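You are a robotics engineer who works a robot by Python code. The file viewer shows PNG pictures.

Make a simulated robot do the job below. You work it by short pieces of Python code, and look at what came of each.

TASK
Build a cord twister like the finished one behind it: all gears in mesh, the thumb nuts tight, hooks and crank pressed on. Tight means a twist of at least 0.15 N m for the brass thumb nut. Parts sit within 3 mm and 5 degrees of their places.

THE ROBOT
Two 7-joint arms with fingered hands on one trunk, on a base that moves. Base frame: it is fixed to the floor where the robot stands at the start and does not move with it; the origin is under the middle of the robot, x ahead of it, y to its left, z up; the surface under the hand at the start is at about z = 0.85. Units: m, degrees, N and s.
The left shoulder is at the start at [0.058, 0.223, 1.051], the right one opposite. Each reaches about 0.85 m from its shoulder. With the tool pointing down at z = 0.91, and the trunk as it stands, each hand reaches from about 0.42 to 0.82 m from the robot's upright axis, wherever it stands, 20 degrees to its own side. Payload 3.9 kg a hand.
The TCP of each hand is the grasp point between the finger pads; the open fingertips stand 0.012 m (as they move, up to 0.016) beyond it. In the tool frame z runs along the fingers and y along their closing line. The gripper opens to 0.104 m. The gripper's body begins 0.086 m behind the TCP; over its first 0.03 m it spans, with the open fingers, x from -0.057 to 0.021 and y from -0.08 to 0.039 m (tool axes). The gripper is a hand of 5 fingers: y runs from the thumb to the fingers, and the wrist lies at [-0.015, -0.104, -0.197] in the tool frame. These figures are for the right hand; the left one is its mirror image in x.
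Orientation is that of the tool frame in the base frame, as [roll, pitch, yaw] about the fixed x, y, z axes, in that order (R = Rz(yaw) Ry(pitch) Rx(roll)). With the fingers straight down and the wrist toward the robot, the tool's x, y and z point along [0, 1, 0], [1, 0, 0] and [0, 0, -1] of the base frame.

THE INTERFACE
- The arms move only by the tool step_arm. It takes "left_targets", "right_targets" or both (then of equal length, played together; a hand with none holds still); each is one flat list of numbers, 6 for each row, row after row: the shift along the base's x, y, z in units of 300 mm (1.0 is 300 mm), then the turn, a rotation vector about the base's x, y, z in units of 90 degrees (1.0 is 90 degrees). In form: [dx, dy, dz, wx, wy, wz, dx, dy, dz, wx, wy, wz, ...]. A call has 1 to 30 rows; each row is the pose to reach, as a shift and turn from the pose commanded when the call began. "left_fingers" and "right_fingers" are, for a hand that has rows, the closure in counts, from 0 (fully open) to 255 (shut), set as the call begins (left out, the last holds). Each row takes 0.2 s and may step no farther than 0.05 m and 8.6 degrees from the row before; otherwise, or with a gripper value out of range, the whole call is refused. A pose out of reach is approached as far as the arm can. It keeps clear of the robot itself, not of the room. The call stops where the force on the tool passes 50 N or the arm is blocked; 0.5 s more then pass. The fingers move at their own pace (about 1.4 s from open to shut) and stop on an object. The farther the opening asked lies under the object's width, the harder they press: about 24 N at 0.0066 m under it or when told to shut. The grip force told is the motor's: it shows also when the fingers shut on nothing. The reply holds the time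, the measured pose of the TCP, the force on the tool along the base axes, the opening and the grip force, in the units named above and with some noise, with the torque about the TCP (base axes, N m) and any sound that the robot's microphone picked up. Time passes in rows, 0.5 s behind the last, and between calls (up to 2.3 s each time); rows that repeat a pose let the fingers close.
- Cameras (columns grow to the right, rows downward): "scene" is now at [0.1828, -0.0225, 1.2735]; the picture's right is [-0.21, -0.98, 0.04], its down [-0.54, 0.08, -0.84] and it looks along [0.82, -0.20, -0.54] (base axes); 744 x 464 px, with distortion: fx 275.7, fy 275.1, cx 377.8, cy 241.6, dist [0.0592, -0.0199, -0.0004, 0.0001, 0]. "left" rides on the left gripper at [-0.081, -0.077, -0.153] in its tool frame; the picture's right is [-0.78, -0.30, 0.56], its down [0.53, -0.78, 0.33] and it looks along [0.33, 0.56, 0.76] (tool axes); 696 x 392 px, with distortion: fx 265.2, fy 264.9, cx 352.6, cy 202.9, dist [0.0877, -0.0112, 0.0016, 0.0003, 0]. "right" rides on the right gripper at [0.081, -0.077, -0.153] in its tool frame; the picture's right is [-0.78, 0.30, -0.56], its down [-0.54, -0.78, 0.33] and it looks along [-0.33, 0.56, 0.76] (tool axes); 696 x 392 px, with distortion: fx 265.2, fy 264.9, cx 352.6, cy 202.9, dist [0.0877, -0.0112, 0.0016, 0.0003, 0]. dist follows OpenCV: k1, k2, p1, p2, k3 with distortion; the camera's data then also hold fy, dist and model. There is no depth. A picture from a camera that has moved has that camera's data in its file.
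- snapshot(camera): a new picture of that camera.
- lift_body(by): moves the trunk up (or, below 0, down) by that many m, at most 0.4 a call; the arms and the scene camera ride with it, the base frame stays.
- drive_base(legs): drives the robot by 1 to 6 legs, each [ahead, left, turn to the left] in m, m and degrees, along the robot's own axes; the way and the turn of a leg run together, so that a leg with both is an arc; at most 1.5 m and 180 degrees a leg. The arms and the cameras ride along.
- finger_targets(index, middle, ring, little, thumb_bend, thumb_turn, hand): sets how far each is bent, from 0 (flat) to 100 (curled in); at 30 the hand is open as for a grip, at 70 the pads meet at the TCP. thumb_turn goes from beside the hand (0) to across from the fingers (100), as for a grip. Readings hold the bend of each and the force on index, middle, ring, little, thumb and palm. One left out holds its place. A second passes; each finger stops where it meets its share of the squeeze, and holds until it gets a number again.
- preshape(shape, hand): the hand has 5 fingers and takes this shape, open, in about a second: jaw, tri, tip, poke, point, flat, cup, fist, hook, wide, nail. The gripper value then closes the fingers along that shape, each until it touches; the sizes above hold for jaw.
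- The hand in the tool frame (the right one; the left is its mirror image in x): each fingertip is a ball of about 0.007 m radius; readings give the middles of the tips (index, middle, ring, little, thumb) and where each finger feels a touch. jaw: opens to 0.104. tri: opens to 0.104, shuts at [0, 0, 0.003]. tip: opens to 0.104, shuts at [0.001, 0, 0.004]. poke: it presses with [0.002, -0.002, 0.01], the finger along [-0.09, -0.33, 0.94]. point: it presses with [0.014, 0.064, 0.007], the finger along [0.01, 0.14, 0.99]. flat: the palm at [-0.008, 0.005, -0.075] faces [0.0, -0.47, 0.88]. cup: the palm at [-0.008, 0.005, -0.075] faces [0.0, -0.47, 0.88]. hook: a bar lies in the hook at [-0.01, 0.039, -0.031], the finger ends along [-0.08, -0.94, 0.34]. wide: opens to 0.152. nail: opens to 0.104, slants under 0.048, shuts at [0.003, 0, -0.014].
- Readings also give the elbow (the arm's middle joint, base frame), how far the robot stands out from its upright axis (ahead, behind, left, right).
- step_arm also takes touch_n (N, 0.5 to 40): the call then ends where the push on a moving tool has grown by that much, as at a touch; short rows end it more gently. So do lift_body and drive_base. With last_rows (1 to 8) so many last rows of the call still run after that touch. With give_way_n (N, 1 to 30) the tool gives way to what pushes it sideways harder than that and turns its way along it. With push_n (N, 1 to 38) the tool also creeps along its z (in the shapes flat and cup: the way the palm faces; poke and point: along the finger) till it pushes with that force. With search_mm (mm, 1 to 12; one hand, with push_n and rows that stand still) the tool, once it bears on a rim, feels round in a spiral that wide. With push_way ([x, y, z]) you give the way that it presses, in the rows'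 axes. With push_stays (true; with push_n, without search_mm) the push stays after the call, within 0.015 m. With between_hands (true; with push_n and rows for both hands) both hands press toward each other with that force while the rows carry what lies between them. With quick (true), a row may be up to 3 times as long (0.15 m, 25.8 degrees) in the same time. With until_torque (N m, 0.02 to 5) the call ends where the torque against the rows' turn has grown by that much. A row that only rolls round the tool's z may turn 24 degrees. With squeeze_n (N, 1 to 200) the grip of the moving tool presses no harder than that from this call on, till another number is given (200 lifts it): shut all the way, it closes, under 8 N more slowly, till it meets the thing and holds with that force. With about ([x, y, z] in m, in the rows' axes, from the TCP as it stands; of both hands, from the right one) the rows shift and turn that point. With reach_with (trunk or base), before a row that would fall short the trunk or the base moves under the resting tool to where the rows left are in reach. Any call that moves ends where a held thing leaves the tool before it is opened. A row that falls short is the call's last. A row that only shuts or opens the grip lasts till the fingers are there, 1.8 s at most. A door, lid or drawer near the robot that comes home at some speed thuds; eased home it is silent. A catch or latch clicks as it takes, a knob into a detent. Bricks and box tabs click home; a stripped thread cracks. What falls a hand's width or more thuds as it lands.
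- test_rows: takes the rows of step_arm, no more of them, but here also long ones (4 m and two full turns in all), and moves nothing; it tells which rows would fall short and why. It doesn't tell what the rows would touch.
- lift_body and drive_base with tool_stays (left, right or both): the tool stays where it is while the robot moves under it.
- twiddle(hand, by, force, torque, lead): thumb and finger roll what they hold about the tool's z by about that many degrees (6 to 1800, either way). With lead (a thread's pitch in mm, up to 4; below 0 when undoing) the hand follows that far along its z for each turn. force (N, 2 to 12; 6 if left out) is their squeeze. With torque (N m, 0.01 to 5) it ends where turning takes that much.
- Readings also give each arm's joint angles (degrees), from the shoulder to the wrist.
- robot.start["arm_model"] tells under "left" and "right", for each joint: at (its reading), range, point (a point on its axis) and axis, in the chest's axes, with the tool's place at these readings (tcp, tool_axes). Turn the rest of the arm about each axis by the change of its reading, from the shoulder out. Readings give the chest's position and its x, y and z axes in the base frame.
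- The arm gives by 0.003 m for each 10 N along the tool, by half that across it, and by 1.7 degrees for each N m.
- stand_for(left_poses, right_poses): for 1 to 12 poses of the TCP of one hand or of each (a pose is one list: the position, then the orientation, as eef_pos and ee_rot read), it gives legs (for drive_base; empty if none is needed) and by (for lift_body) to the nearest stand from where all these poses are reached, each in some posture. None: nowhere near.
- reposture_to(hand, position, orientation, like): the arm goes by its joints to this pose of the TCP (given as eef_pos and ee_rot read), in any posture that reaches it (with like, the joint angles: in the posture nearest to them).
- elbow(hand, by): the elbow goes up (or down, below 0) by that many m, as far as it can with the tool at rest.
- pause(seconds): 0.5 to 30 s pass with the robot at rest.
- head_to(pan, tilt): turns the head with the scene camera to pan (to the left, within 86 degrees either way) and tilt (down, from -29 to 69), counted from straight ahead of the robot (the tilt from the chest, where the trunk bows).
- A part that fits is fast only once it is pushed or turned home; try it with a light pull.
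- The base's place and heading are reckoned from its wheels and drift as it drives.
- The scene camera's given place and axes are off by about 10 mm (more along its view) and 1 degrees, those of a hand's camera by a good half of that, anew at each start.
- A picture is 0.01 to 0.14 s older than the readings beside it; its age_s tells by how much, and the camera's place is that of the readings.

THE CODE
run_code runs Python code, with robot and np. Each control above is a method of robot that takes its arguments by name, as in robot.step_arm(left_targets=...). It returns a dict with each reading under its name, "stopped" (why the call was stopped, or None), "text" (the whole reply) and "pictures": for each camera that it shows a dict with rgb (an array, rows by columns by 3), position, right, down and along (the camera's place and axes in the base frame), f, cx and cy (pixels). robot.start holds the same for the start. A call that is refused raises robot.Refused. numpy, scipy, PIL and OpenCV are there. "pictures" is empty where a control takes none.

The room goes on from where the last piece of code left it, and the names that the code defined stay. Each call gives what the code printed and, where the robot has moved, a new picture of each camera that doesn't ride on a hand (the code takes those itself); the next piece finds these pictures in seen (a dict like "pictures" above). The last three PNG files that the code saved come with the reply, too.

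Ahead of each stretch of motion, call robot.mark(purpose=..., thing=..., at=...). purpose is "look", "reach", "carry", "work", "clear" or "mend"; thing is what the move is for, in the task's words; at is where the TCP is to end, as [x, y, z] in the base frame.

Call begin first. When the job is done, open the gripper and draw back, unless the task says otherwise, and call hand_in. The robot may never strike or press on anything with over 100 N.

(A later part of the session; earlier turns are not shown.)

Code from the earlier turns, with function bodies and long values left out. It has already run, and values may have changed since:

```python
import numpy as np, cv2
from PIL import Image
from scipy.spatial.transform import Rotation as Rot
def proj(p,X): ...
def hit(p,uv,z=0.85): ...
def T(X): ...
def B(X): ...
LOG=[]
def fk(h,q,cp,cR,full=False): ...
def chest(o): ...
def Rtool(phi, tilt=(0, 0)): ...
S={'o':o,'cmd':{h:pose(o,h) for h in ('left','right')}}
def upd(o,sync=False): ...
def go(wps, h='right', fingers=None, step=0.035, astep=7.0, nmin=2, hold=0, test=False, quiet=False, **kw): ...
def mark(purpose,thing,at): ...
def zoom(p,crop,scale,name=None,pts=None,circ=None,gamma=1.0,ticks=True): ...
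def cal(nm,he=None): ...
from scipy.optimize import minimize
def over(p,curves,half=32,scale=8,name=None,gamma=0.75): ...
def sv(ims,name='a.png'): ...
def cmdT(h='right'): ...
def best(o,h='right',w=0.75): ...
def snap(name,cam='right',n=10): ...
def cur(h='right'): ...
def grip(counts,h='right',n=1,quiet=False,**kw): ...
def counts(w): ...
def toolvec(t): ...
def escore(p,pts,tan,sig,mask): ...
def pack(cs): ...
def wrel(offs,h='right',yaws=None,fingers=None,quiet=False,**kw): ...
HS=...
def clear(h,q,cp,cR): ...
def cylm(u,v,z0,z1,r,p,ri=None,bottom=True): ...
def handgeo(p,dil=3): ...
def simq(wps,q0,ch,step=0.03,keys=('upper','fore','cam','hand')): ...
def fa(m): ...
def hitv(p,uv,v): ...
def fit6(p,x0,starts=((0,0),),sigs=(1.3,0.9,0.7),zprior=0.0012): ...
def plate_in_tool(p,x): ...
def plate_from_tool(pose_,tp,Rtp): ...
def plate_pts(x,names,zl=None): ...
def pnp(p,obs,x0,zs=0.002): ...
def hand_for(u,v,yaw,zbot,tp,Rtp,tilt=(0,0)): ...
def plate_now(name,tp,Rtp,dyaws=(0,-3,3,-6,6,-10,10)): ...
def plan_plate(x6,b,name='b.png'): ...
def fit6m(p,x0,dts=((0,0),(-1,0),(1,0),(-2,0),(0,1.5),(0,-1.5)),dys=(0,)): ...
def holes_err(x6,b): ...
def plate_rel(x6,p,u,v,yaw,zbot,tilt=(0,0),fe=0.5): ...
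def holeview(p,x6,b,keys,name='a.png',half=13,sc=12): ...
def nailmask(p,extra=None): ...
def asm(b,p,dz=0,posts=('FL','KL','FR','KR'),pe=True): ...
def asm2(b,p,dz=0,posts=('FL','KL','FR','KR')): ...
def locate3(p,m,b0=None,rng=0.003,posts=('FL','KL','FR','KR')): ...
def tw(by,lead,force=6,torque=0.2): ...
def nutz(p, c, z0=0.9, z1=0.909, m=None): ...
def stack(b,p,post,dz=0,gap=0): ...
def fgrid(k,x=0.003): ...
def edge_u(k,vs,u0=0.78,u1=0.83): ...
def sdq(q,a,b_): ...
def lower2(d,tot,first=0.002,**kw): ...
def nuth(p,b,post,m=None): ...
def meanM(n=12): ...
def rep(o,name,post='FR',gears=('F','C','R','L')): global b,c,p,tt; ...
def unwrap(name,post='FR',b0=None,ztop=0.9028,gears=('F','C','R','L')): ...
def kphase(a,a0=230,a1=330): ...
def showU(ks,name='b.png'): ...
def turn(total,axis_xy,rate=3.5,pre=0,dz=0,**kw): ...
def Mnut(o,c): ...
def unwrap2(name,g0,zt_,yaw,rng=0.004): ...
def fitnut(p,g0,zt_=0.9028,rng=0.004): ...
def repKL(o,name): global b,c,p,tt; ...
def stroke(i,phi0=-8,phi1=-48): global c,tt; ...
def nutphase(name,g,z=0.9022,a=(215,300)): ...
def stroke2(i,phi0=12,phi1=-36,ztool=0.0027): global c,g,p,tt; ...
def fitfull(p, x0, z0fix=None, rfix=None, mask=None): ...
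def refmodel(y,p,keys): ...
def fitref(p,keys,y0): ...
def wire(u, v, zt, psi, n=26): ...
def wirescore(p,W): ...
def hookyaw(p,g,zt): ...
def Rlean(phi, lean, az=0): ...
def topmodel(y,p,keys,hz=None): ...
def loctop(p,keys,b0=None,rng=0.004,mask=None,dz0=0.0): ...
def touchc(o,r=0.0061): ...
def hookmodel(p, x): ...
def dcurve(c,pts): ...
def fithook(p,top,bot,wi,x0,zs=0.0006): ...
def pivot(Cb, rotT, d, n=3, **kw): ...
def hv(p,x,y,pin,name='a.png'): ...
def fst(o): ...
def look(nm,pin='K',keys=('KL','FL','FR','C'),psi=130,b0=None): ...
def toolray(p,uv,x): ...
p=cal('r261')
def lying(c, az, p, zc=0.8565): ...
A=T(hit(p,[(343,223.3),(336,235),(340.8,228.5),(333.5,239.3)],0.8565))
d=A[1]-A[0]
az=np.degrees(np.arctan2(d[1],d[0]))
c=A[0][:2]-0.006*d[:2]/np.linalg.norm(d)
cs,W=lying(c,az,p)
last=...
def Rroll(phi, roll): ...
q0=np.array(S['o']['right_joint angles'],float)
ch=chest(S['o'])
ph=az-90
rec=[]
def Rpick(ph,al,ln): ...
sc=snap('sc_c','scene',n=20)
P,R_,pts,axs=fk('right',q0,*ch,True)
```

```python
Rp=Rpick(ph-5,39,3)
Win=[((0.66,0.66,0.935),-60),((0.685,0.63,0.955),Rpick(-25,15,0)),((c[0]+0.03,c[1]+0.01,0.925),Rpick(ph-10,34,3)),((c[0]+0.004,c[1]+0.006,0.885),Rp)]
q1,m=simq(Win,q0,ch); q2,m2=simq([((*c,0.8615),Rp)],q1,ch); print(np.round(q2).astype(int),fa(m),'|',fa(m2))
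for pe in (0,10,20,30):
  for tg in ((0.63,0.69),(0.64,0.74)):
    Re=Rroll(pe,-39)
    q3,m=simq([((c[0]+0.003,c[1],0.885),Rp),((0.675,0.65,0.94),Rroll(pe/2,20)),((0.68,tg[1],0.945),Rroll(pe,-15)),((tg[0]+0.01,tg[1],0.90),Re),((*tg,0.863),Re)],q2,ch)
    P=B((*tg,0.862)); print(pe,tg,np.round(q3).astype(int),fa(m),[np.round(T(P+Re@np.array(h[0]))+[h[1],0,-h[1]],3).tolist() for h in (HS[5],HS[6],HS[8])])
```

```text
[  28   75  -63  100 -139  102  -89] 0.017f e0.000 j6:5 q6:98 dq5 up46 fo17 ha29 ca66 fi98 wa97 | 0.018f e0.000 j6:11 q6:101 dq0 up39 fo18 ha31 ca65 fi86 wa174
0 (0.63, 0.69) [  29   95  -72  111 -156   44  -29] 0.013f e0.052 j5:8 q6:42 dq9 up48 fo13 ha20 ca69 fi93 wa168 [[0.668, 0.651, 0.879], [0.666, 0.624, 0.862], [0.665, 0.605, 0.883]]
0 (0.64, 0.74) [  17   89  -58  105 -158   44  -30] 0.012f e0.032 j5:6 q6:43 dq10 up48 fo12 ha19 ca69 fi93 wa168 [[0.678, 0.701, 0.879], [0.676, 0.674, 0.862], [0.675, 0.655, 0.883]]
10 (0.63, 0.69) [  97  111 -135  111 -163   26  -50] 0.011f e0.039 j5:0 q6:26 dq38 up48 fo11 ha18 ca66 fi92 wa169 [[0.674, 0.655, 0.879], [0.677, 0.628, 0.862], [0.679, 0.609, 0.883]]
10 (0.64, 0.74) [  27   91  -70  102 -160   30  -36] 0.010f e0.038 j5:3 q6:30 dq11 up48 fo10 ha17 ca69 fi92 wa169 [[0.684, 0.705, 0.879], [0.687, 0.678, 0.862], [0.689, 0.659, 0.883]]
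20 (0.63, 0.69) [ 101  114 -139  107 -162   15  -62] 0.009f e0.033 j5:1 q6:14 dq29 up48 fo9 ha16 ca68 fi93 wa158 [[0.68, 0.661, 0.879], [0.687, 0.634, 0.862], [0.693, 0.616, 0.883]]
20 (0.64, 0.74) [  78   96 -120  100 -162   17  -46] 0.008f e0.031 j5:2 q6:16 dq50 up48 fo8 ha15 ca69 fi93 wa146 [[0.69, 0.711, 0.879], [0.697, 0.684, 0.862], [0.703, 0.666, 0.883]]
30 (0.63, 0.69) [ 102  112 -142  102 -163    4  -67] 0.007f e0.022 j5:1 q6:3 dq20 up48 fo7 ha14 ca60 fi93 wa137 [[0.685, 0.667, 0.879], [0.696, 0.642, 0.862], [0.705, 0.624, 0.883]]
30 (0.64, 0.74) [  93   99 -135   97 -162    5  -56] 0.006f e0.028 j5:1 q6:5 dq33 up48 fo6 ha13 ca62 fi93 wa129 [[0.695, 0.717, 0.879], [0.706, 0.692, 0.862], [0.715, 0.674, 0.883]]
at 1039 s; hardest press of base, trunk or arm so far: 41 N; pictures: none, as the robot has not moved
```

```python
res=[]
for tg in ((0.70,0.80),(0.73,0.81),(0.70,0.83),(0.66,0.76),(0.65,0.70),(0.645,0.64)):
  for pe in (-45,-30,-15,0,15):
    Re=Rroll(pe,-38)
    q3,m=simq([((c[0]+0.003,c[1],0.885),Rp),((0.69,0.65,0.945),Rroll(min(pe,0)/2,22)),((max(0.70,tg[0]),tg[1],0.945),Rroll(pe,-20)),((tg[0]+0.005,tg[1],0.90),Re),((*tg,0.863),Re)],q2,ch)
    q4,m4=simq([((*tg,0.863),Re)],q3,ch); P=B((*tg,0.862))
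    print(tg,pe,np.round(q3).astype(int),fa(m),'| fo%d up%d'%(m4['all']['fore']*1e3,m4['all']['upper']*1e3),np.round(T(P+Re@np.array(HS[6][0])),3)[:2].tolist())
```

```text
(0.7, 0.8) -45 [  31   63  -58   87 -163   87  -11] -0.011u e0.000 j5:1 q6:86 dq6 up-11 fo12 ha19 ca69 fi93 wa108 | fo19 up-11 [0.666, 0.741]
(0.7, 0.8) -30 [  42   72  -79   92 -163   72   -9] 0.016f e0.000 j5:1 q6:71 dq10 up30 fo16 ha26 ca69 fi93 wa129 | fo28 up30 [0.683, 0.734]
(0.7, 0.8) -15 [  22   77  -54   93 -160   56  -28] 0.015f e0.012 j5:3 q6:55 dq8 up45 fo15 ha24 ca69 fi93 wa148 | fo42 up53 [0.7, 0.732]
(0.7, 0.8) 0 [  14   79  -48   90 -163   39  -36] 0.014f e0.011 j5:0 q6:38 dq11 up47 fo14 ha23 ca69 fi92 wa153 | fo31 up34 [0.718, 0.735]
(0.7, 0.8) 15 [ -18   71   -9   87 -163   22  -61] 0.014f e0.000 j5:1 q6:22 dq33 up48 fo14 ha23 ca69 fi92 wa125 | fo57 up54 [0.734, 0.742]
(0.73, 0.81) -45 [  33   61  -56   80 -163   82  -15] -0.015u e0.000 j5:1 q6:82 dq6 up-15 fo17 ha27 ca69 fi93 wa94 | fo24 up-15 [0.696, 0.751]
(0.73, 0.81) -30 [  36   70  -68   85 -163   68  -16] 0.016f e0.000 j5:1 q6:67 dq11 up20 fo16 ha26 ca69 fi93 wa114 | fo39 up20 [0.713, 0.744]
(0.73, 0.81) -15 [  30   76  -61   85 -158   51  -31] 0.015f e0.010 j5:6 q6:50 dq10 up42 fo15 ha24 ca69 fi93 wa127 | fo57 up40 [0.73, 0.742]
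(0.73, 0.81) 0 [  23   78  -56   82 -159   33  -41] 0.013f e0.011 j5:5 q6:32 dq10 up47 fo13 ha23 ca69 fi92 wa121 | fo39 up26 [0.748, 0.745]
(0.73, 0.81) 15 [  -3   75  -28   79 -162   16  -55] 0.013f e0.000 j5:2 q6:16 dq22 up48 fo13 ha23 ca69 fi92 wa95 | fo68 up49 [0.764, 0.752]
(0.7, 0.83) -45 [  38   59  -62   81 -162   86  -13] -0.018u e0.000 j5:2 q6:86 dq10 up-18 fo10 ha17 ca67 fi93 wa108 | fo14 up-18 [0.666, 0.771]
(0.7, 0.83) -30 [  42   67  -74   87 -162   72  -13] 0.013u e0.000 j5:1 q6:72 dq10 up13 fo16 ha25 ca69 fi93 wa128 | fo25 up15 [0.683, 0.764]
(0.7, 0.83) -15 [  54   73  -90   88 -160   56  -20] 0.015f e0.007 j5:4 q6:55 dq40 up34 fo15 ha24 ca69 fi93 wa147 | fo35 up45 [0.7, 0.762]
(0.7, 0.83) 0 [  -6   59   -5   86 -160   43  -70] 0.013f e0.032 j5:4 q6:42 dq41 up18 fo13 ha23 ca69 fi92 wa144 | fo37 up22 [0.718, 0.765]
(0.7, 0.83) 15 [  -3   72  -25   83 -163   23  -58] 0.013f e0.000 j5:1 q6:23 dq21 up38 fo13 ha23 ca69 fi92 wa125 | fo54 up38 [0.734, 0.772]
(0.66, 0.76) -45 [  26   67  -59   99 -162   92   -3] -0.010f e0.000 j5:1 q6:91 dq7 up5 fo-10 ha-3 ca62 fi93 wa105 | fo4 up5 [0.626, 0.701]
(0.66, 0.76) -30 [  60   76 -106  104 -163   76    4] -0.001f e0.000 j5:1 q6:75 dq31 up48 fo-1 ha6 ca68 fi93 wa126 | fo6 up55 [0.643, 0.694]
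(0.66, 0.76) -15 [  37   82  -77  104 -164   62  -15] 0.013f e0.017 j5:0 q6:62 dq19 up48 fo13 ha24 ca69 fi93 wa145 | fo21 up68 [0.66, 0.692]
(0.66, 0.76) 0 [  26   87  -65  101 -160   43  -30] 0.014f e0.024 j5:3 q6:42 dq30 up47 fo14 ha23 ca69 fi92 wa157 | fo16 up70 [0.678, 0.695]
(0.66, 0.76) 15 [  14   88  -56   94 -162   23  -40] 0.014f e0.025 j5:1 q6:23 dq15 up48 fo14 ha23 ca69 fi92 wa143 | fo47 up78 [0.694, 0.702]
(0.65, 0.7) -45 [  19   76  -61  109 -162   90    6] -0.015f e0.000 j5:1 q6:90 dq8 up40 fo-15 ha-8 ca57 fi88 wa109 | fo-2 up40 [0.616, 0.641]
(0.65, 0.7) -30 [  30   84  -74  112 -161   76   -1] -0.008f e0.016 j5:3 q6:75 dq10 up48 fo-8 ha1 ca63 fi93 wa130 | fo1 up73 [0.633, 0.634]
(0.65, 0.7) -15 [ -23   92  -23  111 -160   59  -12] 0.007f e0.026 j5:4 q6:58 dq23 up48 fo7 ha17 ca69 fi93 wa149 | fo16 up94 [0.65, 0.632]
(0.65, 0.7) 0 [  30   94  -73  108 -159   43  -28] 0.014f e0.044 j5:5 q6:41 dq10 up47 fo14 ha23 ca69 fi92 wa162 | fo45 up113 [0.668, 0.635]
(0.65, 0.7) 15 [  71  101 -115  103 -163   20  -43] 0.014f e0.034 j5:1 q6:19 dq40 up48 fo14 ha23 ca69 fi92 wa143 | fo63 up121 [0.684, 0.642]
(0.645, 0.64) -45 [  35   84  -88  116 -163   86   18] -0.019f e0.000 j5:1 q6:80 dq19 up48 fo-19 ha-10 ca37 fi75 wa118 | fo-19 up74 [0.611, 0.581]
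(0.645, 0.64) -30 [  15   92  -64  117 -158   73    2] -0.012f e0.028 j5:6 q6:67 dq10 up48 fo-12 ha-1 ca62 fi93 wa139 | fo-3 up102 [0.628, 0.574]
(0.645, 0.64) -15 [  48   98  -95  115 -158   56  -15] 0.012f e0.043 j5:5 q6:52 dq18 up48 fo12 ha19 ca69 fi93 wa158 | fo20 up124 [0.645, 0.572]
(0.645, 0.64) 0 [ 130  146 -144  113 -163   37  -85] 0.014f e0.011 j2:1 q6:36 dq43 up47 fo14 ha24 ca69 fi74 wa167 | fo44 up151 [0.663, 0.575]
(0.645, 0.64) 15 [ 123  137 -146  106 -148   20  -98] 0.015f e0.000 j3:1 q6:17 dq22 up48 fo15 ha24 ca63 fi83 wa143 | fo36 up150 [0.679, 0.582]
at 1039 s; hardest press of base, trunk or arm so far: 41 N; pictures: none, as the robot has not moved
```

```python
Rp=Rpick(ph-4,46,3)
Win=[((0.66,0.66,0.935),-60),((0.69,0.625,0.95),Rpick(-20,15,0)),((c[0]+0.03,c[1]+0.005,0.915),Rpick(ph-6,38,3)),((c[0]+0.004,c[1]+0.004,0.88),Rp)]
q1,m=simq(Win,q0,ch); q2,m2=simq([((*c,0.8595),Rp)],q1,ch); print(np.round(q2).astype(int),fa(m),'|',fa(m2))
for tg in ((0.70,0.79),(0.68,0.77),(0.65,0.70),(0.645,0.64)):
  for pe in (-30,-15,0,12):
   for ro in (-24,):
    Re=Rroll(pe,ro)
    q3,m=simq([((c[0]+0.004,c[1],0.88),Rp),((0.675,0.64,0.925),Rpick(min(pe,0)/2,35,3)),((0.705,(0.66+tg[1])/2,0.94),Rroll(pe,5)),((max(0.69,tg[0]),tg[1],0.93),Re),((tg[0]+0.003,tg[1],0.89),Re),((*tg,0.863),Re)],q2,ch)
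    q4,m4=simq([((*tg,0.863),Re)],q3,ch); P=B((*tg,0.862))
    print(tg,pe,ro,np.round(q3).astype(int),fa(m),'| fo%d up%d'%(m4['all']['fore']*1e3,m4['all']['upper']*1e3))
```

```text
[  29   71  -63   95 -142  107  -95] 0.019f e0.000 j6:5 q6:94 dq5 up28 fo19 ha34 ca56 fi96 wa97 | 0.020f e0.000 j6:6 q6:107 dq0 up20 fo20 ha37 ca55 fi85 wa180
(0.7, 0.79) -30 -24 [  27   68  -50   89 -155   79  -35] 0.009u e0.000 j6:4 q6:79 dq5 up9 fo19 ha30 ca59 fi93 wa107 | fo32 up9
(0.7, 0.79) -15 -24 [  24   74  -53   92 -156   65  -41] 0.020f e0.000 j6:6 q6:64 dq5 up29 fo20 ha35 ca59 fi93 wa138 | fo42 up35
(0.7, 0.79) 0 -24 [  23   80  -57   92 -157   49  -47] 0.020f e0.000 j6:6 q6:48 dq6 up29 fo20 ha32 ca59 fi92 wa162 | fo56 up58
(0.7, 0.79) 12 -24 [  24   83  -60   90 -157   36  -54] 0.020f e0.000 j6:6 q6:35 dq5 up28 fo20 ha32 ca59 fi92 wa143 | fo68 up70
(0.68, 0.77) -30 -24 [  24   71  -52   95 -154   81  -30] 0.013f e0.000 j6:4 q6:80 dq5 up22 fo13 ha20 ca59 fi93 wa106 | fo24 up22
(0.68, 0.77) -15 -24 [  22   77  -55   98 -157   66  -35] 0.020f e0.000 j6:6 q6:66 dq6 up29 fo20 ha33 ca59 fi93 wa138 | fo32 up49
(0.68, 0.77) 0 -24 [  22   83  -60   99 -160   50  -40] 0.020f e0.000 j5:4 q6:50 dq6 up29 fo20 ha32 ca59 fi92 wa161 | fo46 up71
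(0.68, 0.77) 12 -24 [  24   86  -65   97 -163   37  -45] 0.020f e0.000 j5:1 q6:37 dq6 up28 fo20 ha32 ca59 fi92 wa156 | fo59 up83
(0.65, 0.7) -30 -24 [  18   82  -59  110 -155   79  -15] -0.003f e0.000 j6:4 q6:75 dq6 up29 fo-3 ha7 ca59 fi93 wa106 | fo6 up67
(0.65, 0.7) -15 -24 [  20   88  -66  111 -162   65  -19] 0.006f e0.000 j5:2 q6:60 dq7 up29 fo6 ha19 ca59 fi92 wa137 | fo12 up90
(0.65, 0.7) 0 -24 [  54   92 -100  110 -161   50  -33] 0.020f e0.010 j5:2 q6:44 dq19 up28 fo20 ha32 ca59 fi92 wa161 | fo31 up105
(0.65, 0.7) 12 -24 [  69   97 -113  108 -163   38  -45] 0.020f e0.017 j5:1 q6:31 dq20 up29 fo20 ha33 ca59 fi92 wa155 | fo47 up116
(0.645, 0.64) -30 -24 [  17   90  -68  116 -158   74   -5] -0.007f e0.000 j6:4 q6:67 dq8 up29 fo-7 ha5 ca59 fi91 wa106 | fo0 up99
(0.645, 0.64) -15 -24 [ -12   97  -43  116 -162   60  -10] 0.005f e0.009 j5:2 q6:53 dq44 up29 fo5 ha17 ca59 fi93 wa138 | fo9 up119
(0.645, 0.64) 0 -24 [  84  106 -127  115 -162   47  -43] 0.020f e0.023 j5:1 q6:41 dq31 up29 fo20 ha33 ca59 fi92 wa162 | fo30 up132
(0.645, 0.64) 12 -24 [  98  114 -137  112 -163   34  -62] 0.020f e0.014 j5:1 q6:28 dq28 up29 fo20 ha33 ca59 fi92 wa154 | fo41 up139
at 1039 s; hardest press of base, trunk or arm so far: 41 N; pictures: none, as the robot has not moved
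```

```python
mark('mend','hook',(*c,0.86))
o=upd(robot.preshape(shape='tip',hand='right')); S['cmd']['right']=best(o,'right',0.5); fst(o)
Rp=Rpick(ph-4,43,3)
Win=[((0.66,0.66,0.935),-60),((0.69,0.625,0.95),Rpick(-20,15,0)),((c[0]+0.03,c[1]+0.005,0.915),Rpick(ph-6,37,3)),((c[0]+0.003,c[1]+0.004,0.885),Rp)]
o=go(Win,fingers=counts(0.026),squeeze_n=5,step=0.022,astep=6); fst(o)
p=snap('r263'); cs,W=lying(c,az,p); sv([over(p,cs+[W],45,9,gamma=0.6)]); Image.fromarray(p['rgb']).resize((1392,784),Image.BICUBIC).save('b.png')
```

```text
bend [31.0, 91.0, 95.0, 96.0, 30.0, 97.0] ff [0.0, 0.0, 0.1, 0.0, 0.0, 0.0] touch None 
 tips [[0.0001, 0.0571, 0.0024], [-0.0089, -0.0043, -0.0446], [0.0009, -0.0586, 0.0021]] tip
pos [0.6374 0.6133 0.886 ] read [-1.   3.  -0.7] cmd [ 0.5  1.1 -1. ] phi 4.5 z [ 0.015 -0.68 ] F [ 0.1  0.8 -0.4] M [-0.03  0.    0.02] open 0.0269 ff [0.0, 0.0, 0.0, 0.0, 0.1, 0.0]
  q [29, 75, -60, 100, -140, 107, -94] clr 0.016 fore elb [0.577 0.462 1.186] t 1043.7
bend [60.0, 93.0, 95.0, 96.0, 60.0, 100.0] ff [0.0, 0.0, 0.0, 0.0, 0.1, 0.0] touch None 
 tips [[-0.0002, 0.0199, 0.0045], [-0.0089, -0.0039, -0.0473], [0.0, -0.021, 0.0032]] tip
at 1044 s; hardest press of base, trunk or arm so far: 41 N; pictures: scene, a.png, b.png
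```

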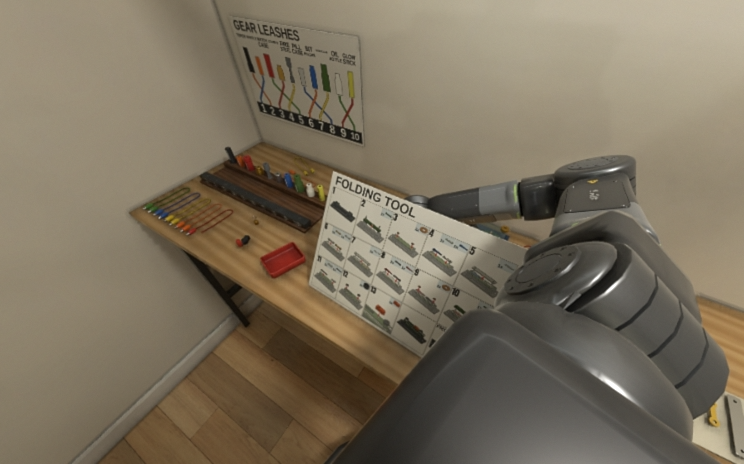

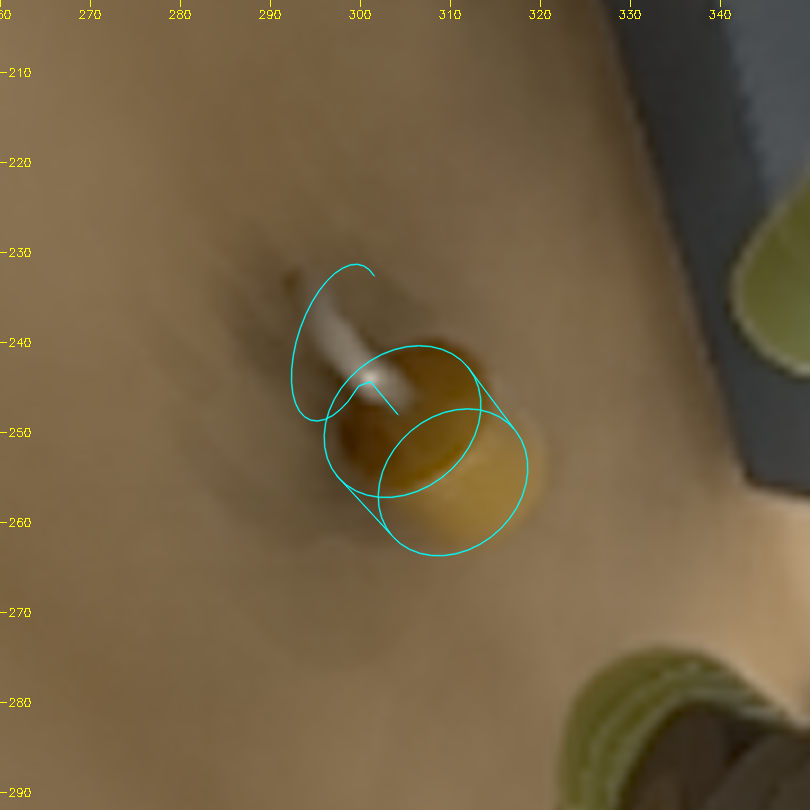

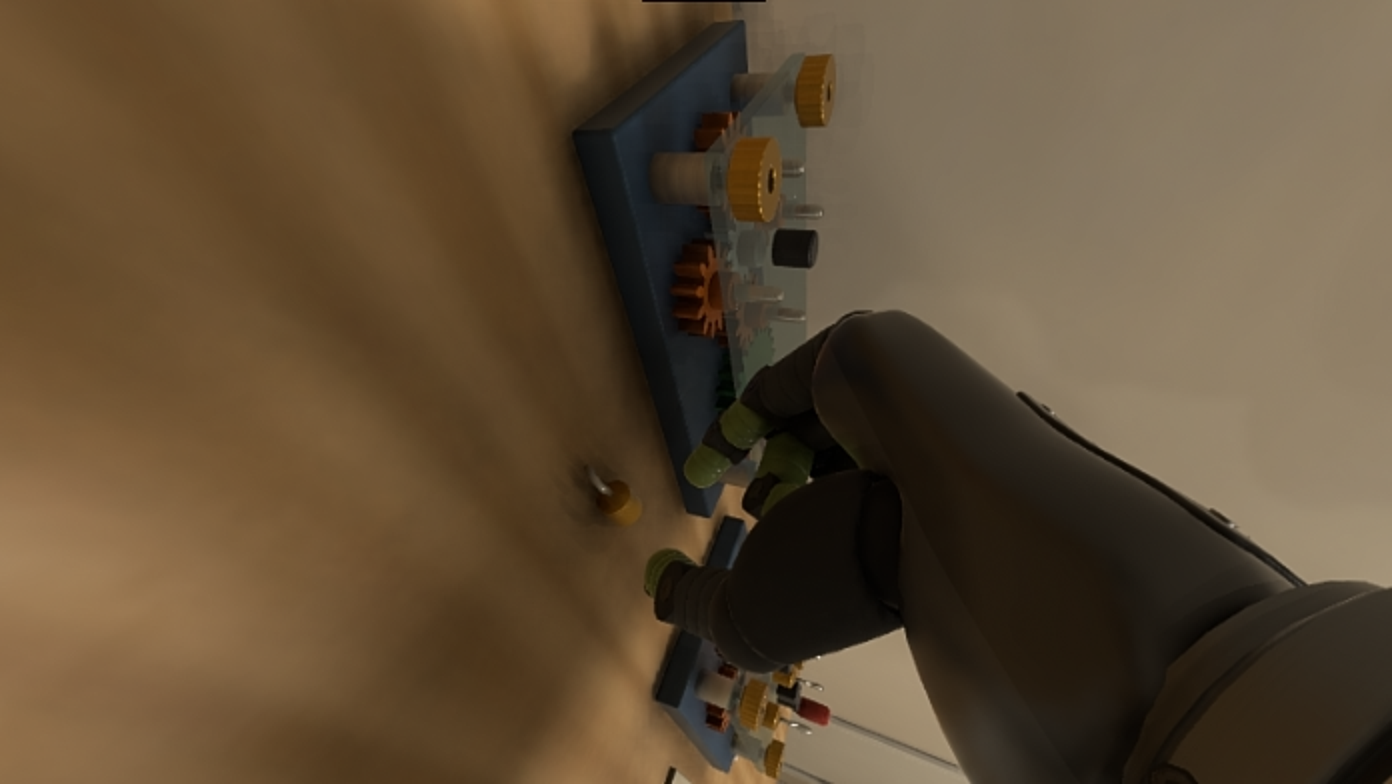

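```python
def fitly(p,c0,az,fix=None,mask=None):
    def f(x):
        cs,W=lying(c0+x[:2]*5e-4,az,p,0.8565+x[2]*5e-4); k=pack([cs[0]]+cs[2:]+[cs[1]]); return -escore(p,k[0],k[1],0.7,mask)/len(k[0])+1e-3*((x[1]/4)**2+(x[2]/2)**2)
    r=min([minimize(f,np.array(s,float),method='Nelder-Mead',options=dict(initial_simplex=np.array(s)+np.vstack([np.zeros(3),np.eye(3)*1.5]),xatol=0.05,fatol=1e-6)) for s in ([0,0,0],[2,0,1.5],[-2,0,1.5],[2,0,-1],[-1,0,-1.5])],key=lambda r:r.fun)
    return c0+r.x[:2]*5e-4,0.8565+r.x[2]*5e-4,-r.fun
c1,zc,s=fitly(p,c,az); print(c1,zc,s)
a_=np.array([np.cos(np.radians(az)),np.sin(np.radians(az))]); tg=c1+a_*0.0025; off=toolvec([0,-0.0005,0.004]); e=cmdT()-cur()
xy=tg-off[:2]+0.5*e[:2]; print(xy,cmdT())
o=go([((*(0.7*xy+0.3*cmdT()[:2]),0.875),None),((*xy,0.866),None)],step=0.008,touch_n=3)
o=lower2((0,0),0.009,first=0.0012,touch_n=1.8); fst(o)
p=snap('r264'); c2,zc,s=fitly(p,c1,az,mask=handgeo(p)); print(c2,zc,s); cs,W=lying(c2,az,p,zc); sv([over(p,cs,35,10,gamma=0.6)])
print('mid of tips',T(p['pose'][0]+p['pose'][1]@np.array([0,-0.0005,0.004])),'target',c2+a_*0.0025)
```

```text
[0.63707224 0.6079395 ] 0.8553657075165716 0.460033599489811
[0.63741484 0.61370246] [0.63798236 0.61433114 0.885     ]
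pos [0.6371 0.6125 0.8655] read [-0.5  2.5 -2.1] cmd [0.3 1.2 0.5] phi 4.4 z [ 0.012 -0.681] F [ 0.2 -0.4 -0.2] M [-0.01 -0.01  0.01] open 0.0269 ff [0.0, 0.0, 0.0, 0.0, 0.0, 0.0]
  q [28, 73, -61, 98, -141, 105, -94] clr 0.021 fore elb [0.574 0.466 1.175] t 1044.9
pos [0.6368 0.6132 0.8635] read [ 0.1  1.8 -1. ] cmd [ 0.   0.6 -0.3] phi 4.5 z [ 0.012 -0.679] F [0.7 0.7 1.5] M [-0.04 -0.03 -0.01] open 0.0269 ff [0.3, 0.0, 0.0, 0.0, 0.0, 0.1]
  q [28, 73, -61, 98, -141, 105, -93] clr 0.021 fore elb [0.574 0.467 1.173] t 1046.3
  STOPPED: stopped in row 4 (right hand): the force on the tool changed by as much as was asked; the commanded pose now l
bend [60.0, 93.0, 95.0, 96.0, 60.0, 100.0] ff [0.3, 0.0, 0.0, 0.0, 0.0, 0.1] touch [[0.0028, 0.0209, 0.0116], None, None, None, None] 
 tips [[-0.0002, 0.0199, 0.0045], [-0.0089, -0.0039, -0.0473], [0.0, -0.021, 0.0032]] tip
[0.63848813 0.60730538] 0.8562307477908401 0.4758653039543344
mid of tips [0.63634859 0.61041974 0.86058963] target [0.63812036 0.60977818]
at 1046 s; hardest press of base, trunk or arm so far: 41 N; pictures: scene, a.png
```

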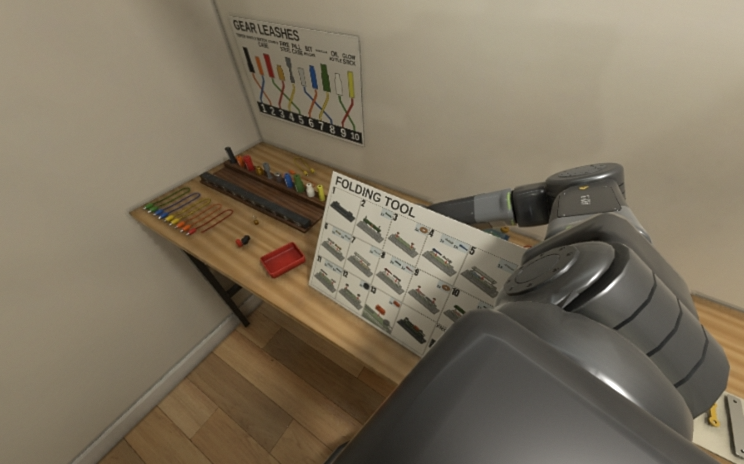

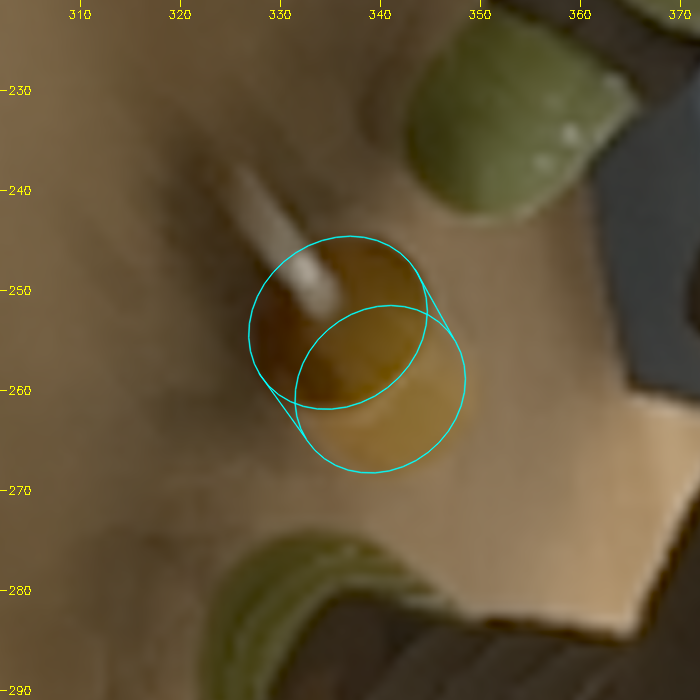

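```python
o=wrel([(0.0005,0.0007,-0.0005)]*2,quiet=True)
o=grip(counts(0.003),squeeze_n=5); fst(o)
p=snap('r265'); cs,W=lying(c2,az,p,zc); sv([over(p,cs,35,10,gamma=0.6),zoom(p,(302,221,372,291),10,gamma=0.6)])
```

```text
pos [0.6371 0.6131 0.8636] read [-0.2  2.1 -1.3] cmd [ 0.2  1.4 -0.9] phi 4.4 z [ 0.013 -0.681] F [ 0.  -0.4  2.6] M [ 0.01 -0.   -0.02] open 0.0098 ff [4.1, 0.0, 0.0, 0.1, 2.4, 0.0]
  q [28, 73, -61, 97, -141, 105, -94] clr 0.021 fore elb [0.574 0.467 1.173] t 1048.3
bend [66.0, 96.0, 98.0, 99.0, 66.0, 100.0] ff [4.1, 0.0, 0.0, 0.1, 2.4, 0.0] touch [[0.0013, 0.0089, 0.0066], None, None, None, [0.0015, -0.0064, 0.0037]] 
 tips [[0.0016, 0.0106, 0.0042], [-0.0088, -0.0036, -0.0514], [0.0005, -0.0113, 0.0028]] tip
at 1048 s; hardest press of base, trunk or arm so far: 41 N; pictures: scene, a.png
```

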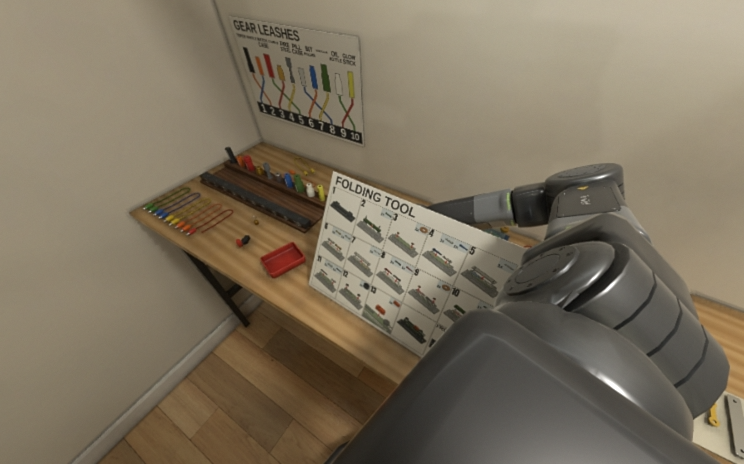

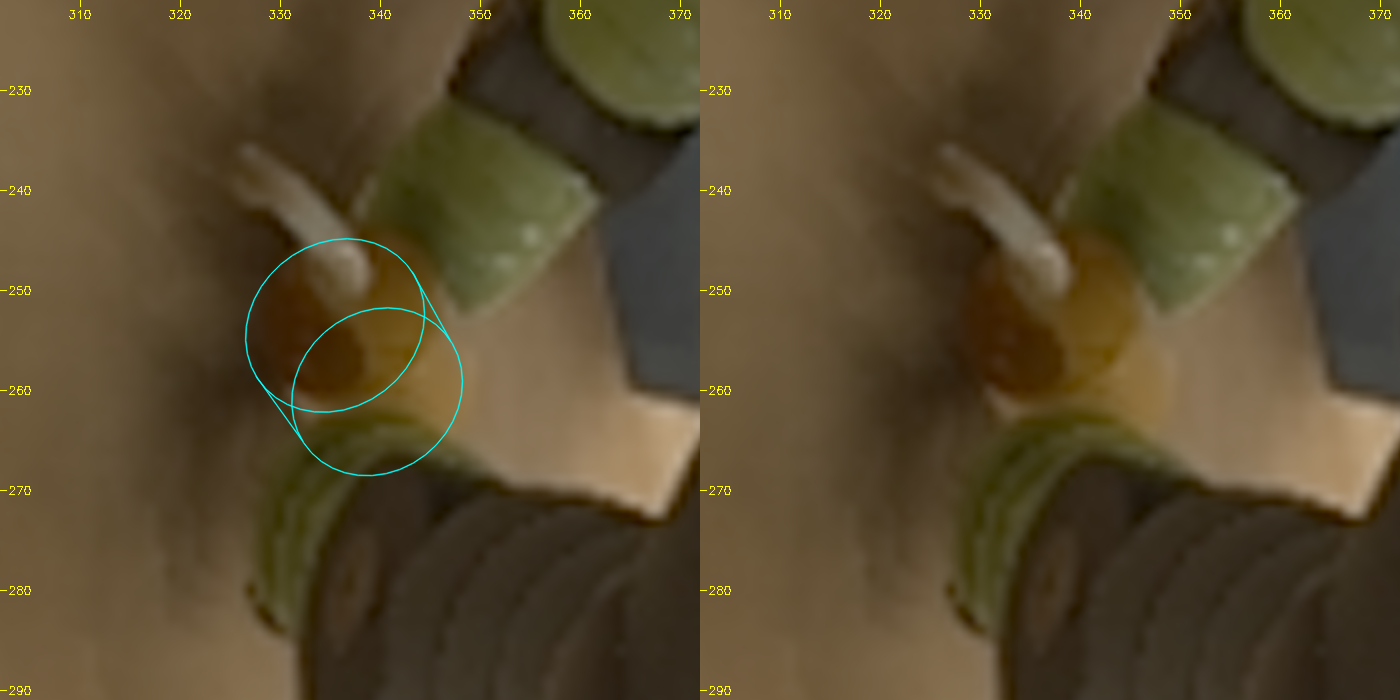

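```python
o=wrel([(0,0,0),(0,0,0.001),(0,0,0.003),(0.0005,0,0.007),(0.002,0.001,0.014),(0.005,0.003,0.022)],fingers=252,squeeze_n=4.5); fst(o)
p=snap('r266'); sv([zoom(p,(302,221,372,291),10,gamma=0.6)])
```

```text
pos [0.6415 0.6168 0.8842] read [-0.4  1.8 -1.8] cmd [0.8 0.7 0.5] phi 4.6 z [ 0.013 -0.678] F [ 0.6  0.  -0.9] M [-0.01  0.    0.  ] open 0.0092 ff [2.4, 0.0, 0.0, 0.0, 2.4, 0.0]
  q [30, 75, -60, 99, -140, 106, -95] clr 0.019 fore elb [0.577 0.464 1.184] t 1049.9
bend [66.0, 98.0, 99.0, 100.0, 66.0, 100.0] ff [2.4, 0.0, 0.0, 0.0, 2.4, 0.0] touch [[0.0011, 0.0058, 0.0047], None, None, None, [0.0011, -0.0057, 0.004]] 
 tips [[0.0016, 0.0106, 0.0042], [-0.0082, -0.0035, -0.0539], [0.0005, -0.0119, 0.0028]] tip
at 1050 s; hardest press of base, trunk or arm so far: 41 N; pictures: scene, a.png
```

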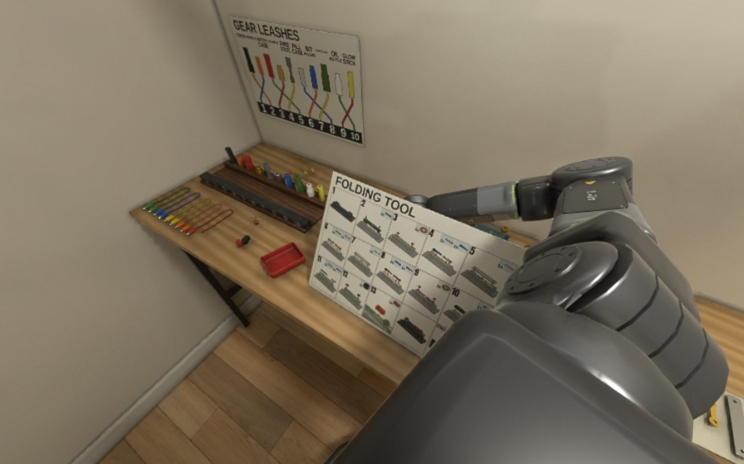

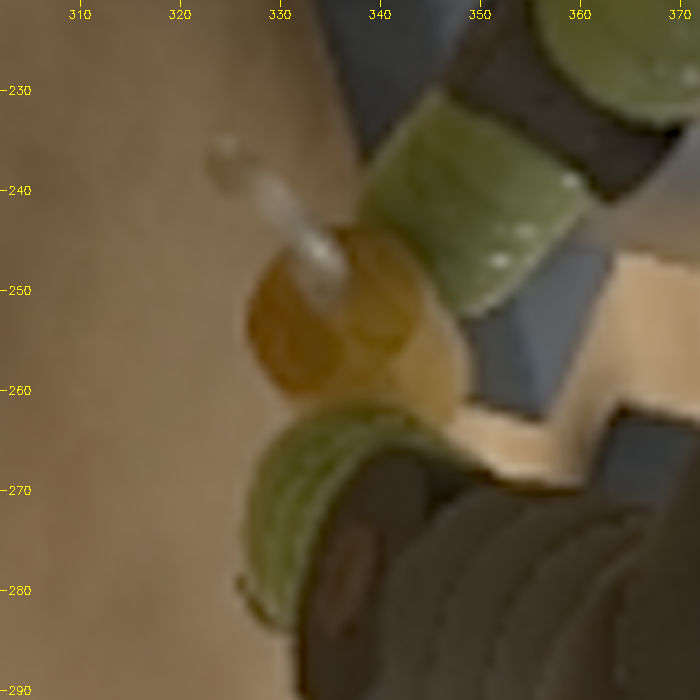

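```python
a_tool=cal('r264')['pose'][1].T@B([a_[0],a_[1],0]); print(a_tool)
Re=Rroll(0,-29); w=T(Re@a_tool); print(w)
Re=Rot.from_rotvec(B([0,-np.arctan2(w[0],w[2]),0])).as_matrix()@Re; print(T(Re@a_tool))
tg=np.array([0.70,0.803])
q0=np.array(S['o']['right_joint angles'],float); ch=chest(S['o'])
W=[((0.675,0.64,0.925),Rpick(0,35,3)),((0.70,0.72,0.942),Rroll(0,5)),((*tg,0.93),Re),((*tg,0.872),Re)]
q,m=simq(W,q0,ch); print(np.round(q),fa(m))
if m['err']<0.002 and m['c']>0.015:
    mark('mend','hook',(*tg,0.863)); o=go(W,step=0.016,astep=5); fst(o)
    p=snap('r267'); sv([zoom(p,(302,221,372,291),10,gamma=0.6)]); Image.fromarray(p['rgb']).resize((1392,784),Image.BICUBIC).save('b.png')
```

```text
[ 0.73614308 -0.06970942 -0.67322653]
[-0.06970942  0.31745855  0.94570644]
[-0.          0.31745855  0.94827215]
[  22.   80.  -55.   91. -153.   43.  -46.] 0.023f e0.000 j6:9 q6:42 dq7 up45 fo23 ha34 ca70 fi116 wa155
pos [0.6984 0.8008 0.8722] read [ 0.1  1.9 -0.1] cmd [ 1.6  2.2 -0.2] phi -0.0 z [-0.064  0.483] F [-0.5  0.3 -0.4] M [0.02 0.01 0.02] open 0.0092 ff [2.5, 0.0, 0.0, 0.0, 2.3, 0.0]
  q [22, 81, -55, 92, -154, 43, -45] clr 0.062 fore elb [0.581 0.438 1.209] t 1054.7
bend [66.0, 98.0, 99.0, 100.0, 66.0, 100.0] ff [2.5, 0.0, 0.0, 0.0, 2.3, 0.0] touch [[0.0016, 0.0062, 0.0048], None, None, None, [0.0017, -0.0062, 0.0042]] 
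 tips [[0.0016, 0.0106, 0.0042], [-0.0082, -0.0035, -0.0539], [0.0005, -0.0119, 0.0028]] tip
at 1055 s; hardest press of base, trunk or arm so far: 41 N; pictures: scene, a.png, b.png
```

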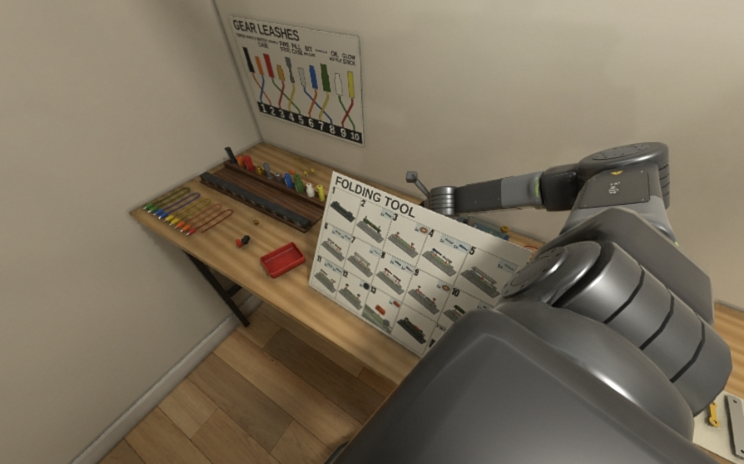

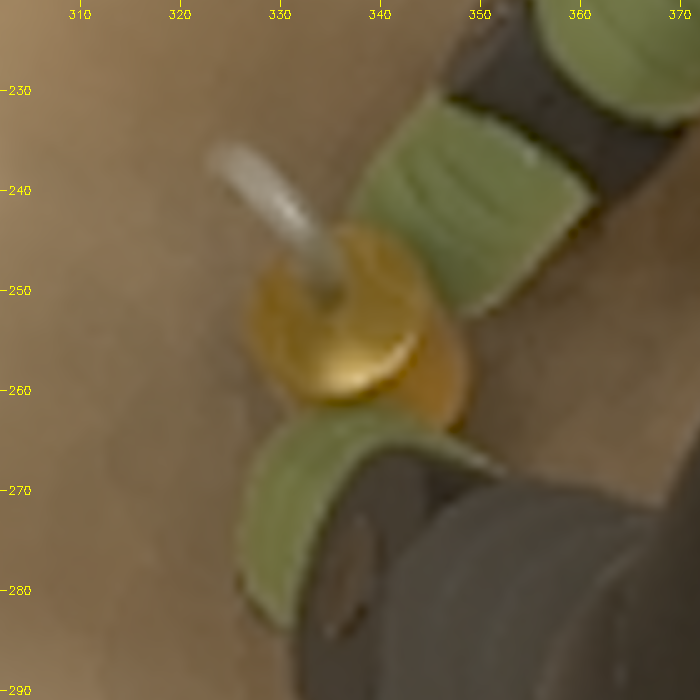

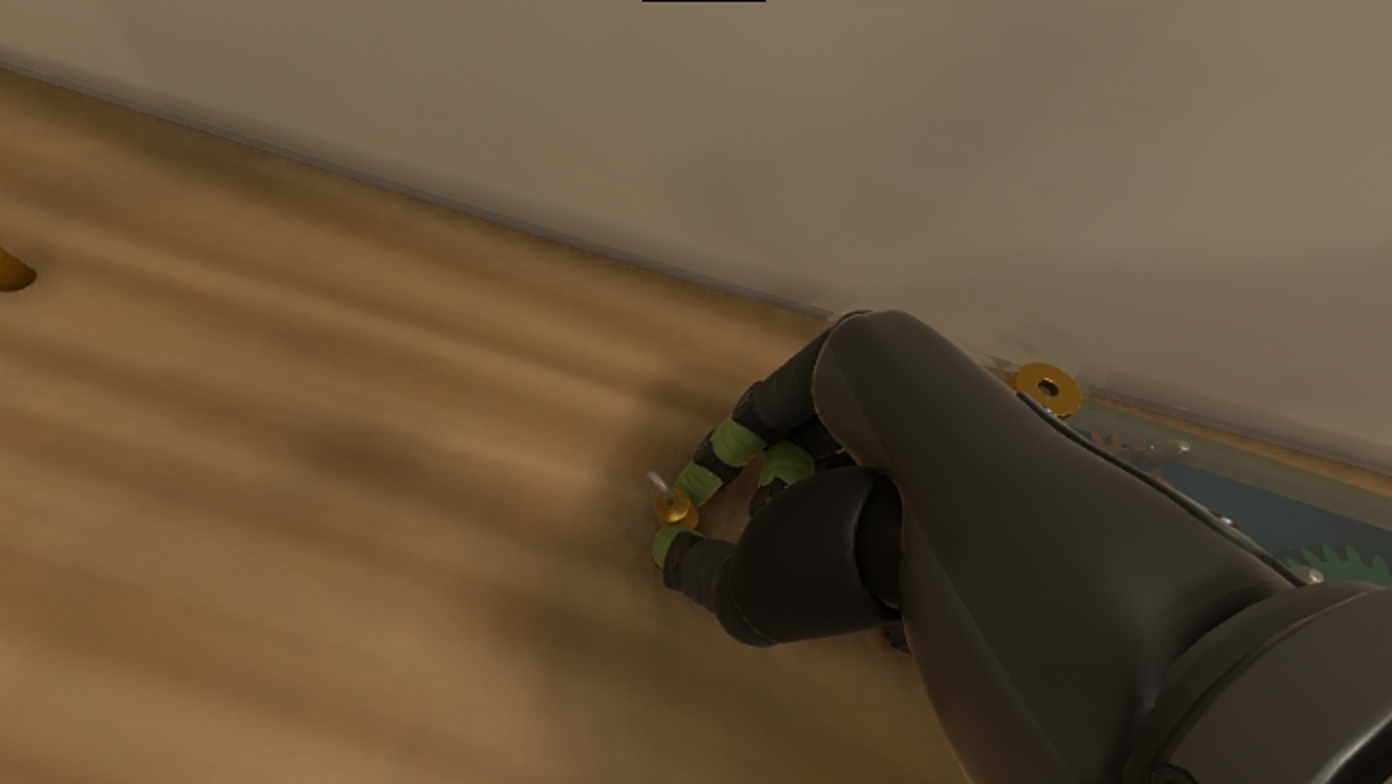

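```python
p=cal('r267')
xx,e=fithook(p,[(326.8,253),(329,247),(336.5,243.4),(341.5,245),(344.3,251),(342.5,257),(336,261.3),(329.5,259.5)],[(348.7,258),(347.5,263),(348,254)],[(334.8,249),(332,243),(328,238.5),(324.5,236.5)],[0.005,0,0.0,47,-6,0],zs=0.002); print(xx.round(4),e)
cs,W,C,up=hookmodel(p,xx); print(C,up,np.degrees(np.arccos(up[2])),'bottom',C-0.012*up); sv([zoom(p,(302,221,372,291),10,gamma=0.6,circ=[proj(p,B(c_)) for c_ in cs+[W]])])
o=lower2((0,0),0.014,first=0.002,touch_n=1.5); fst(o)
p=snap('r268'); sv([zoom(p,(302,221,372,291),10,gamma=0.6)],'b.png')
```

```text
[  0.0071   0.0006   0.0012  44.4604 -12.7295  57.0838] 3.618568852828039
[0.69920867 0.80756657 0.87454831] [-0.08807949  0.26475629  0.96028439] 16.20190869058307 bottom [0.70026563 0.80438949 0.86302489]
pos [0.6999 0.8013 0.8642] read [ 0.3  2.  -1. ] cmd [ 0.1  0.7 -0.3] phi -0.1 z [-0.064  0.483] F [-0.2 -0.2  0.1] M [-0.02 -0.01  0.01] open 0.0091 ff [0.3, 0.0, 0.0, 0.0, 0.3, 0.0]
  q [21, 80, -55, 90, -154, 42, -45] clr 0.059 upper elb [0.58  0.441 1.204] t 1056.9
  STOPPED: stopped in row 9 (right hand): the force on the tool changed by as much as was asked; the commanded pose now l
bend [70.0, 98.0, 99.0, 100.0, 66.0, 100.0] ff [0.3, 0.0, 0.0, 0.0, 0.3, 0.0] touch None 
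 tips [[0.0022, 0.0084, 0.003], [-0.0074, -0.0042, -0.0543], [0.0015, -0.0089, 0.0018]] tip
at 1057 s; hardest press of base, trunk or arm so far: 41 N; pictures: scene, a.png, b.png
```

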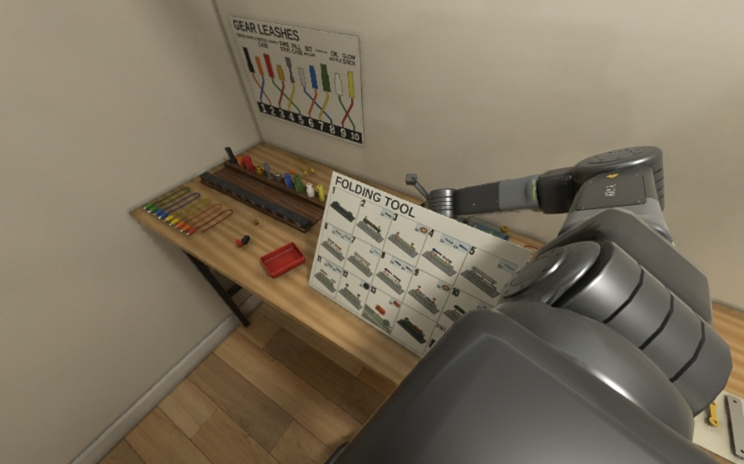

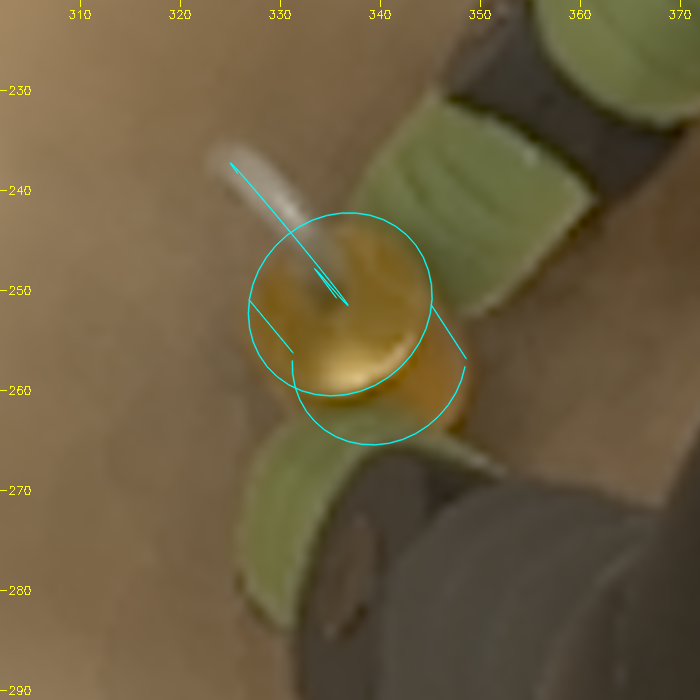

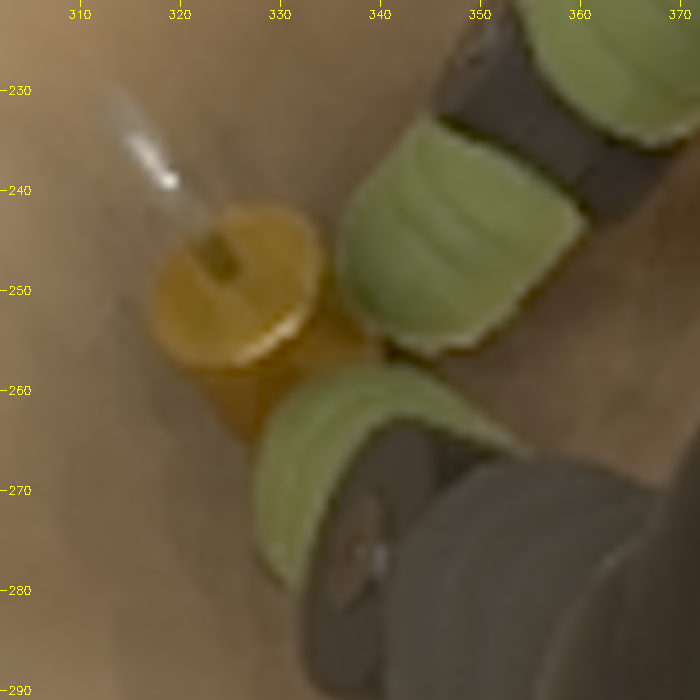

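```python
def hookmodel(p,x):
    P,R=p['pose']; C=T(P+R@np.array(x[:3])); up=T(R@np.array([np.tan(np.radians(x[3])),np.tan(np.radians(x[4])),-1])); up/=np.linalg.norm(up)
    return hookW(p,C,up,x[5])
def hookW(p,C,up,psi):
    ax=np.cross([0,0,1],up); Q=Rot.from_rotvec(ax/max(1e-9,np.linalg.norm(ax))*np.arccos(min(1,up[2]))).as_matrix()
    F=lambda A:(A-C)@Q.T+C; pp={'position':B(Q.T@(T(p['position'])-C)+C)}
    return [F(c_) for c_ in cylm(C[0],C[1],C[2]-0.012,C[2],0.0065,pp)],F(wire(*C,psi)),C,up
p=snap('r269',n=20)
top=[(317,251),(319,246),(324,242.5),(329,241.5),(333.5,245),(333.3,251),(329,256),(322,257.7),(318,255)]; side=[(321,259),(326,265),(337,251.5),(340,255.5)]; wi=[(323.3,246.5),(320.5,241.5),(317,236),(313.5,231)]
def f(x,zb=0.851):
    up=np.array([x[2],x[3],1.0]); up/=np.linalg.norm(up); C=np.array([x[0],x[1],zb+0.012*up[2]+0.0065*np.hypot(up[0],up[1])])
    cs,W,C,up=hookW(p,C,up,x[4]); P=lambda c_:proj(p,B(c_))
    return np.r_[dcurve(P(cs[0]),top),np.minimum(dcurve(P(cs[-1]),side),dcurve(P(cs[-2]),side)),0.6*dcurve(P(W),wi)],(cs,W,C,up)
r=min([minimize(lambda y:(f(np.array([0.70,0.814,0,0.7,ps])+y*[5e-4,5e-4,0.04,0.04,6])[0]**2).sum(),np.zeros(5),method='Nelder-Mead',options=dict(initial_simplex=np.vstack([np.zeros(5),np.eye(5)*2]),maxiter=700)) for ps in (60,)],key=lambda r:r.fun)
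xx=np.array([0.70,0.814,0,0.7,60])+r.x*[5e-4,5e-4,0.04,0.04,6]; e,(cs,W,C,up)=f(xx); print(e.max(),C,up,np.degrees(np.arccos(up[2])),'bottom',C-0.012*up)
P,R=p['pose']; print([T(P+R@np.array(S['o']['right_fingertips'][i])).round(4) for i in (0,4)])
sv([zoom(p,(295,215,365,285),10,gamma=0.6),zoom(p,(295,215,365,285),10,gamma=0.6,circ=[proj(p,B(c_)) for c_ in cs+[W]])])
```

```text
1.2471638403480723 [0.70007044 0.81530292 0.86461736] [0.17925345 0.50247558 0.84580524] 32.24168692571731 bottom [0.6979194  0.80927321 0.8544677 ]
[array([0.7082, 0.8046, 0.862 ]), array([0.691 , 0.8035, 0.864 ])]
at 1057 s; hardest press of base, trunk or arm so far: 41 N; pictures: a.png
```

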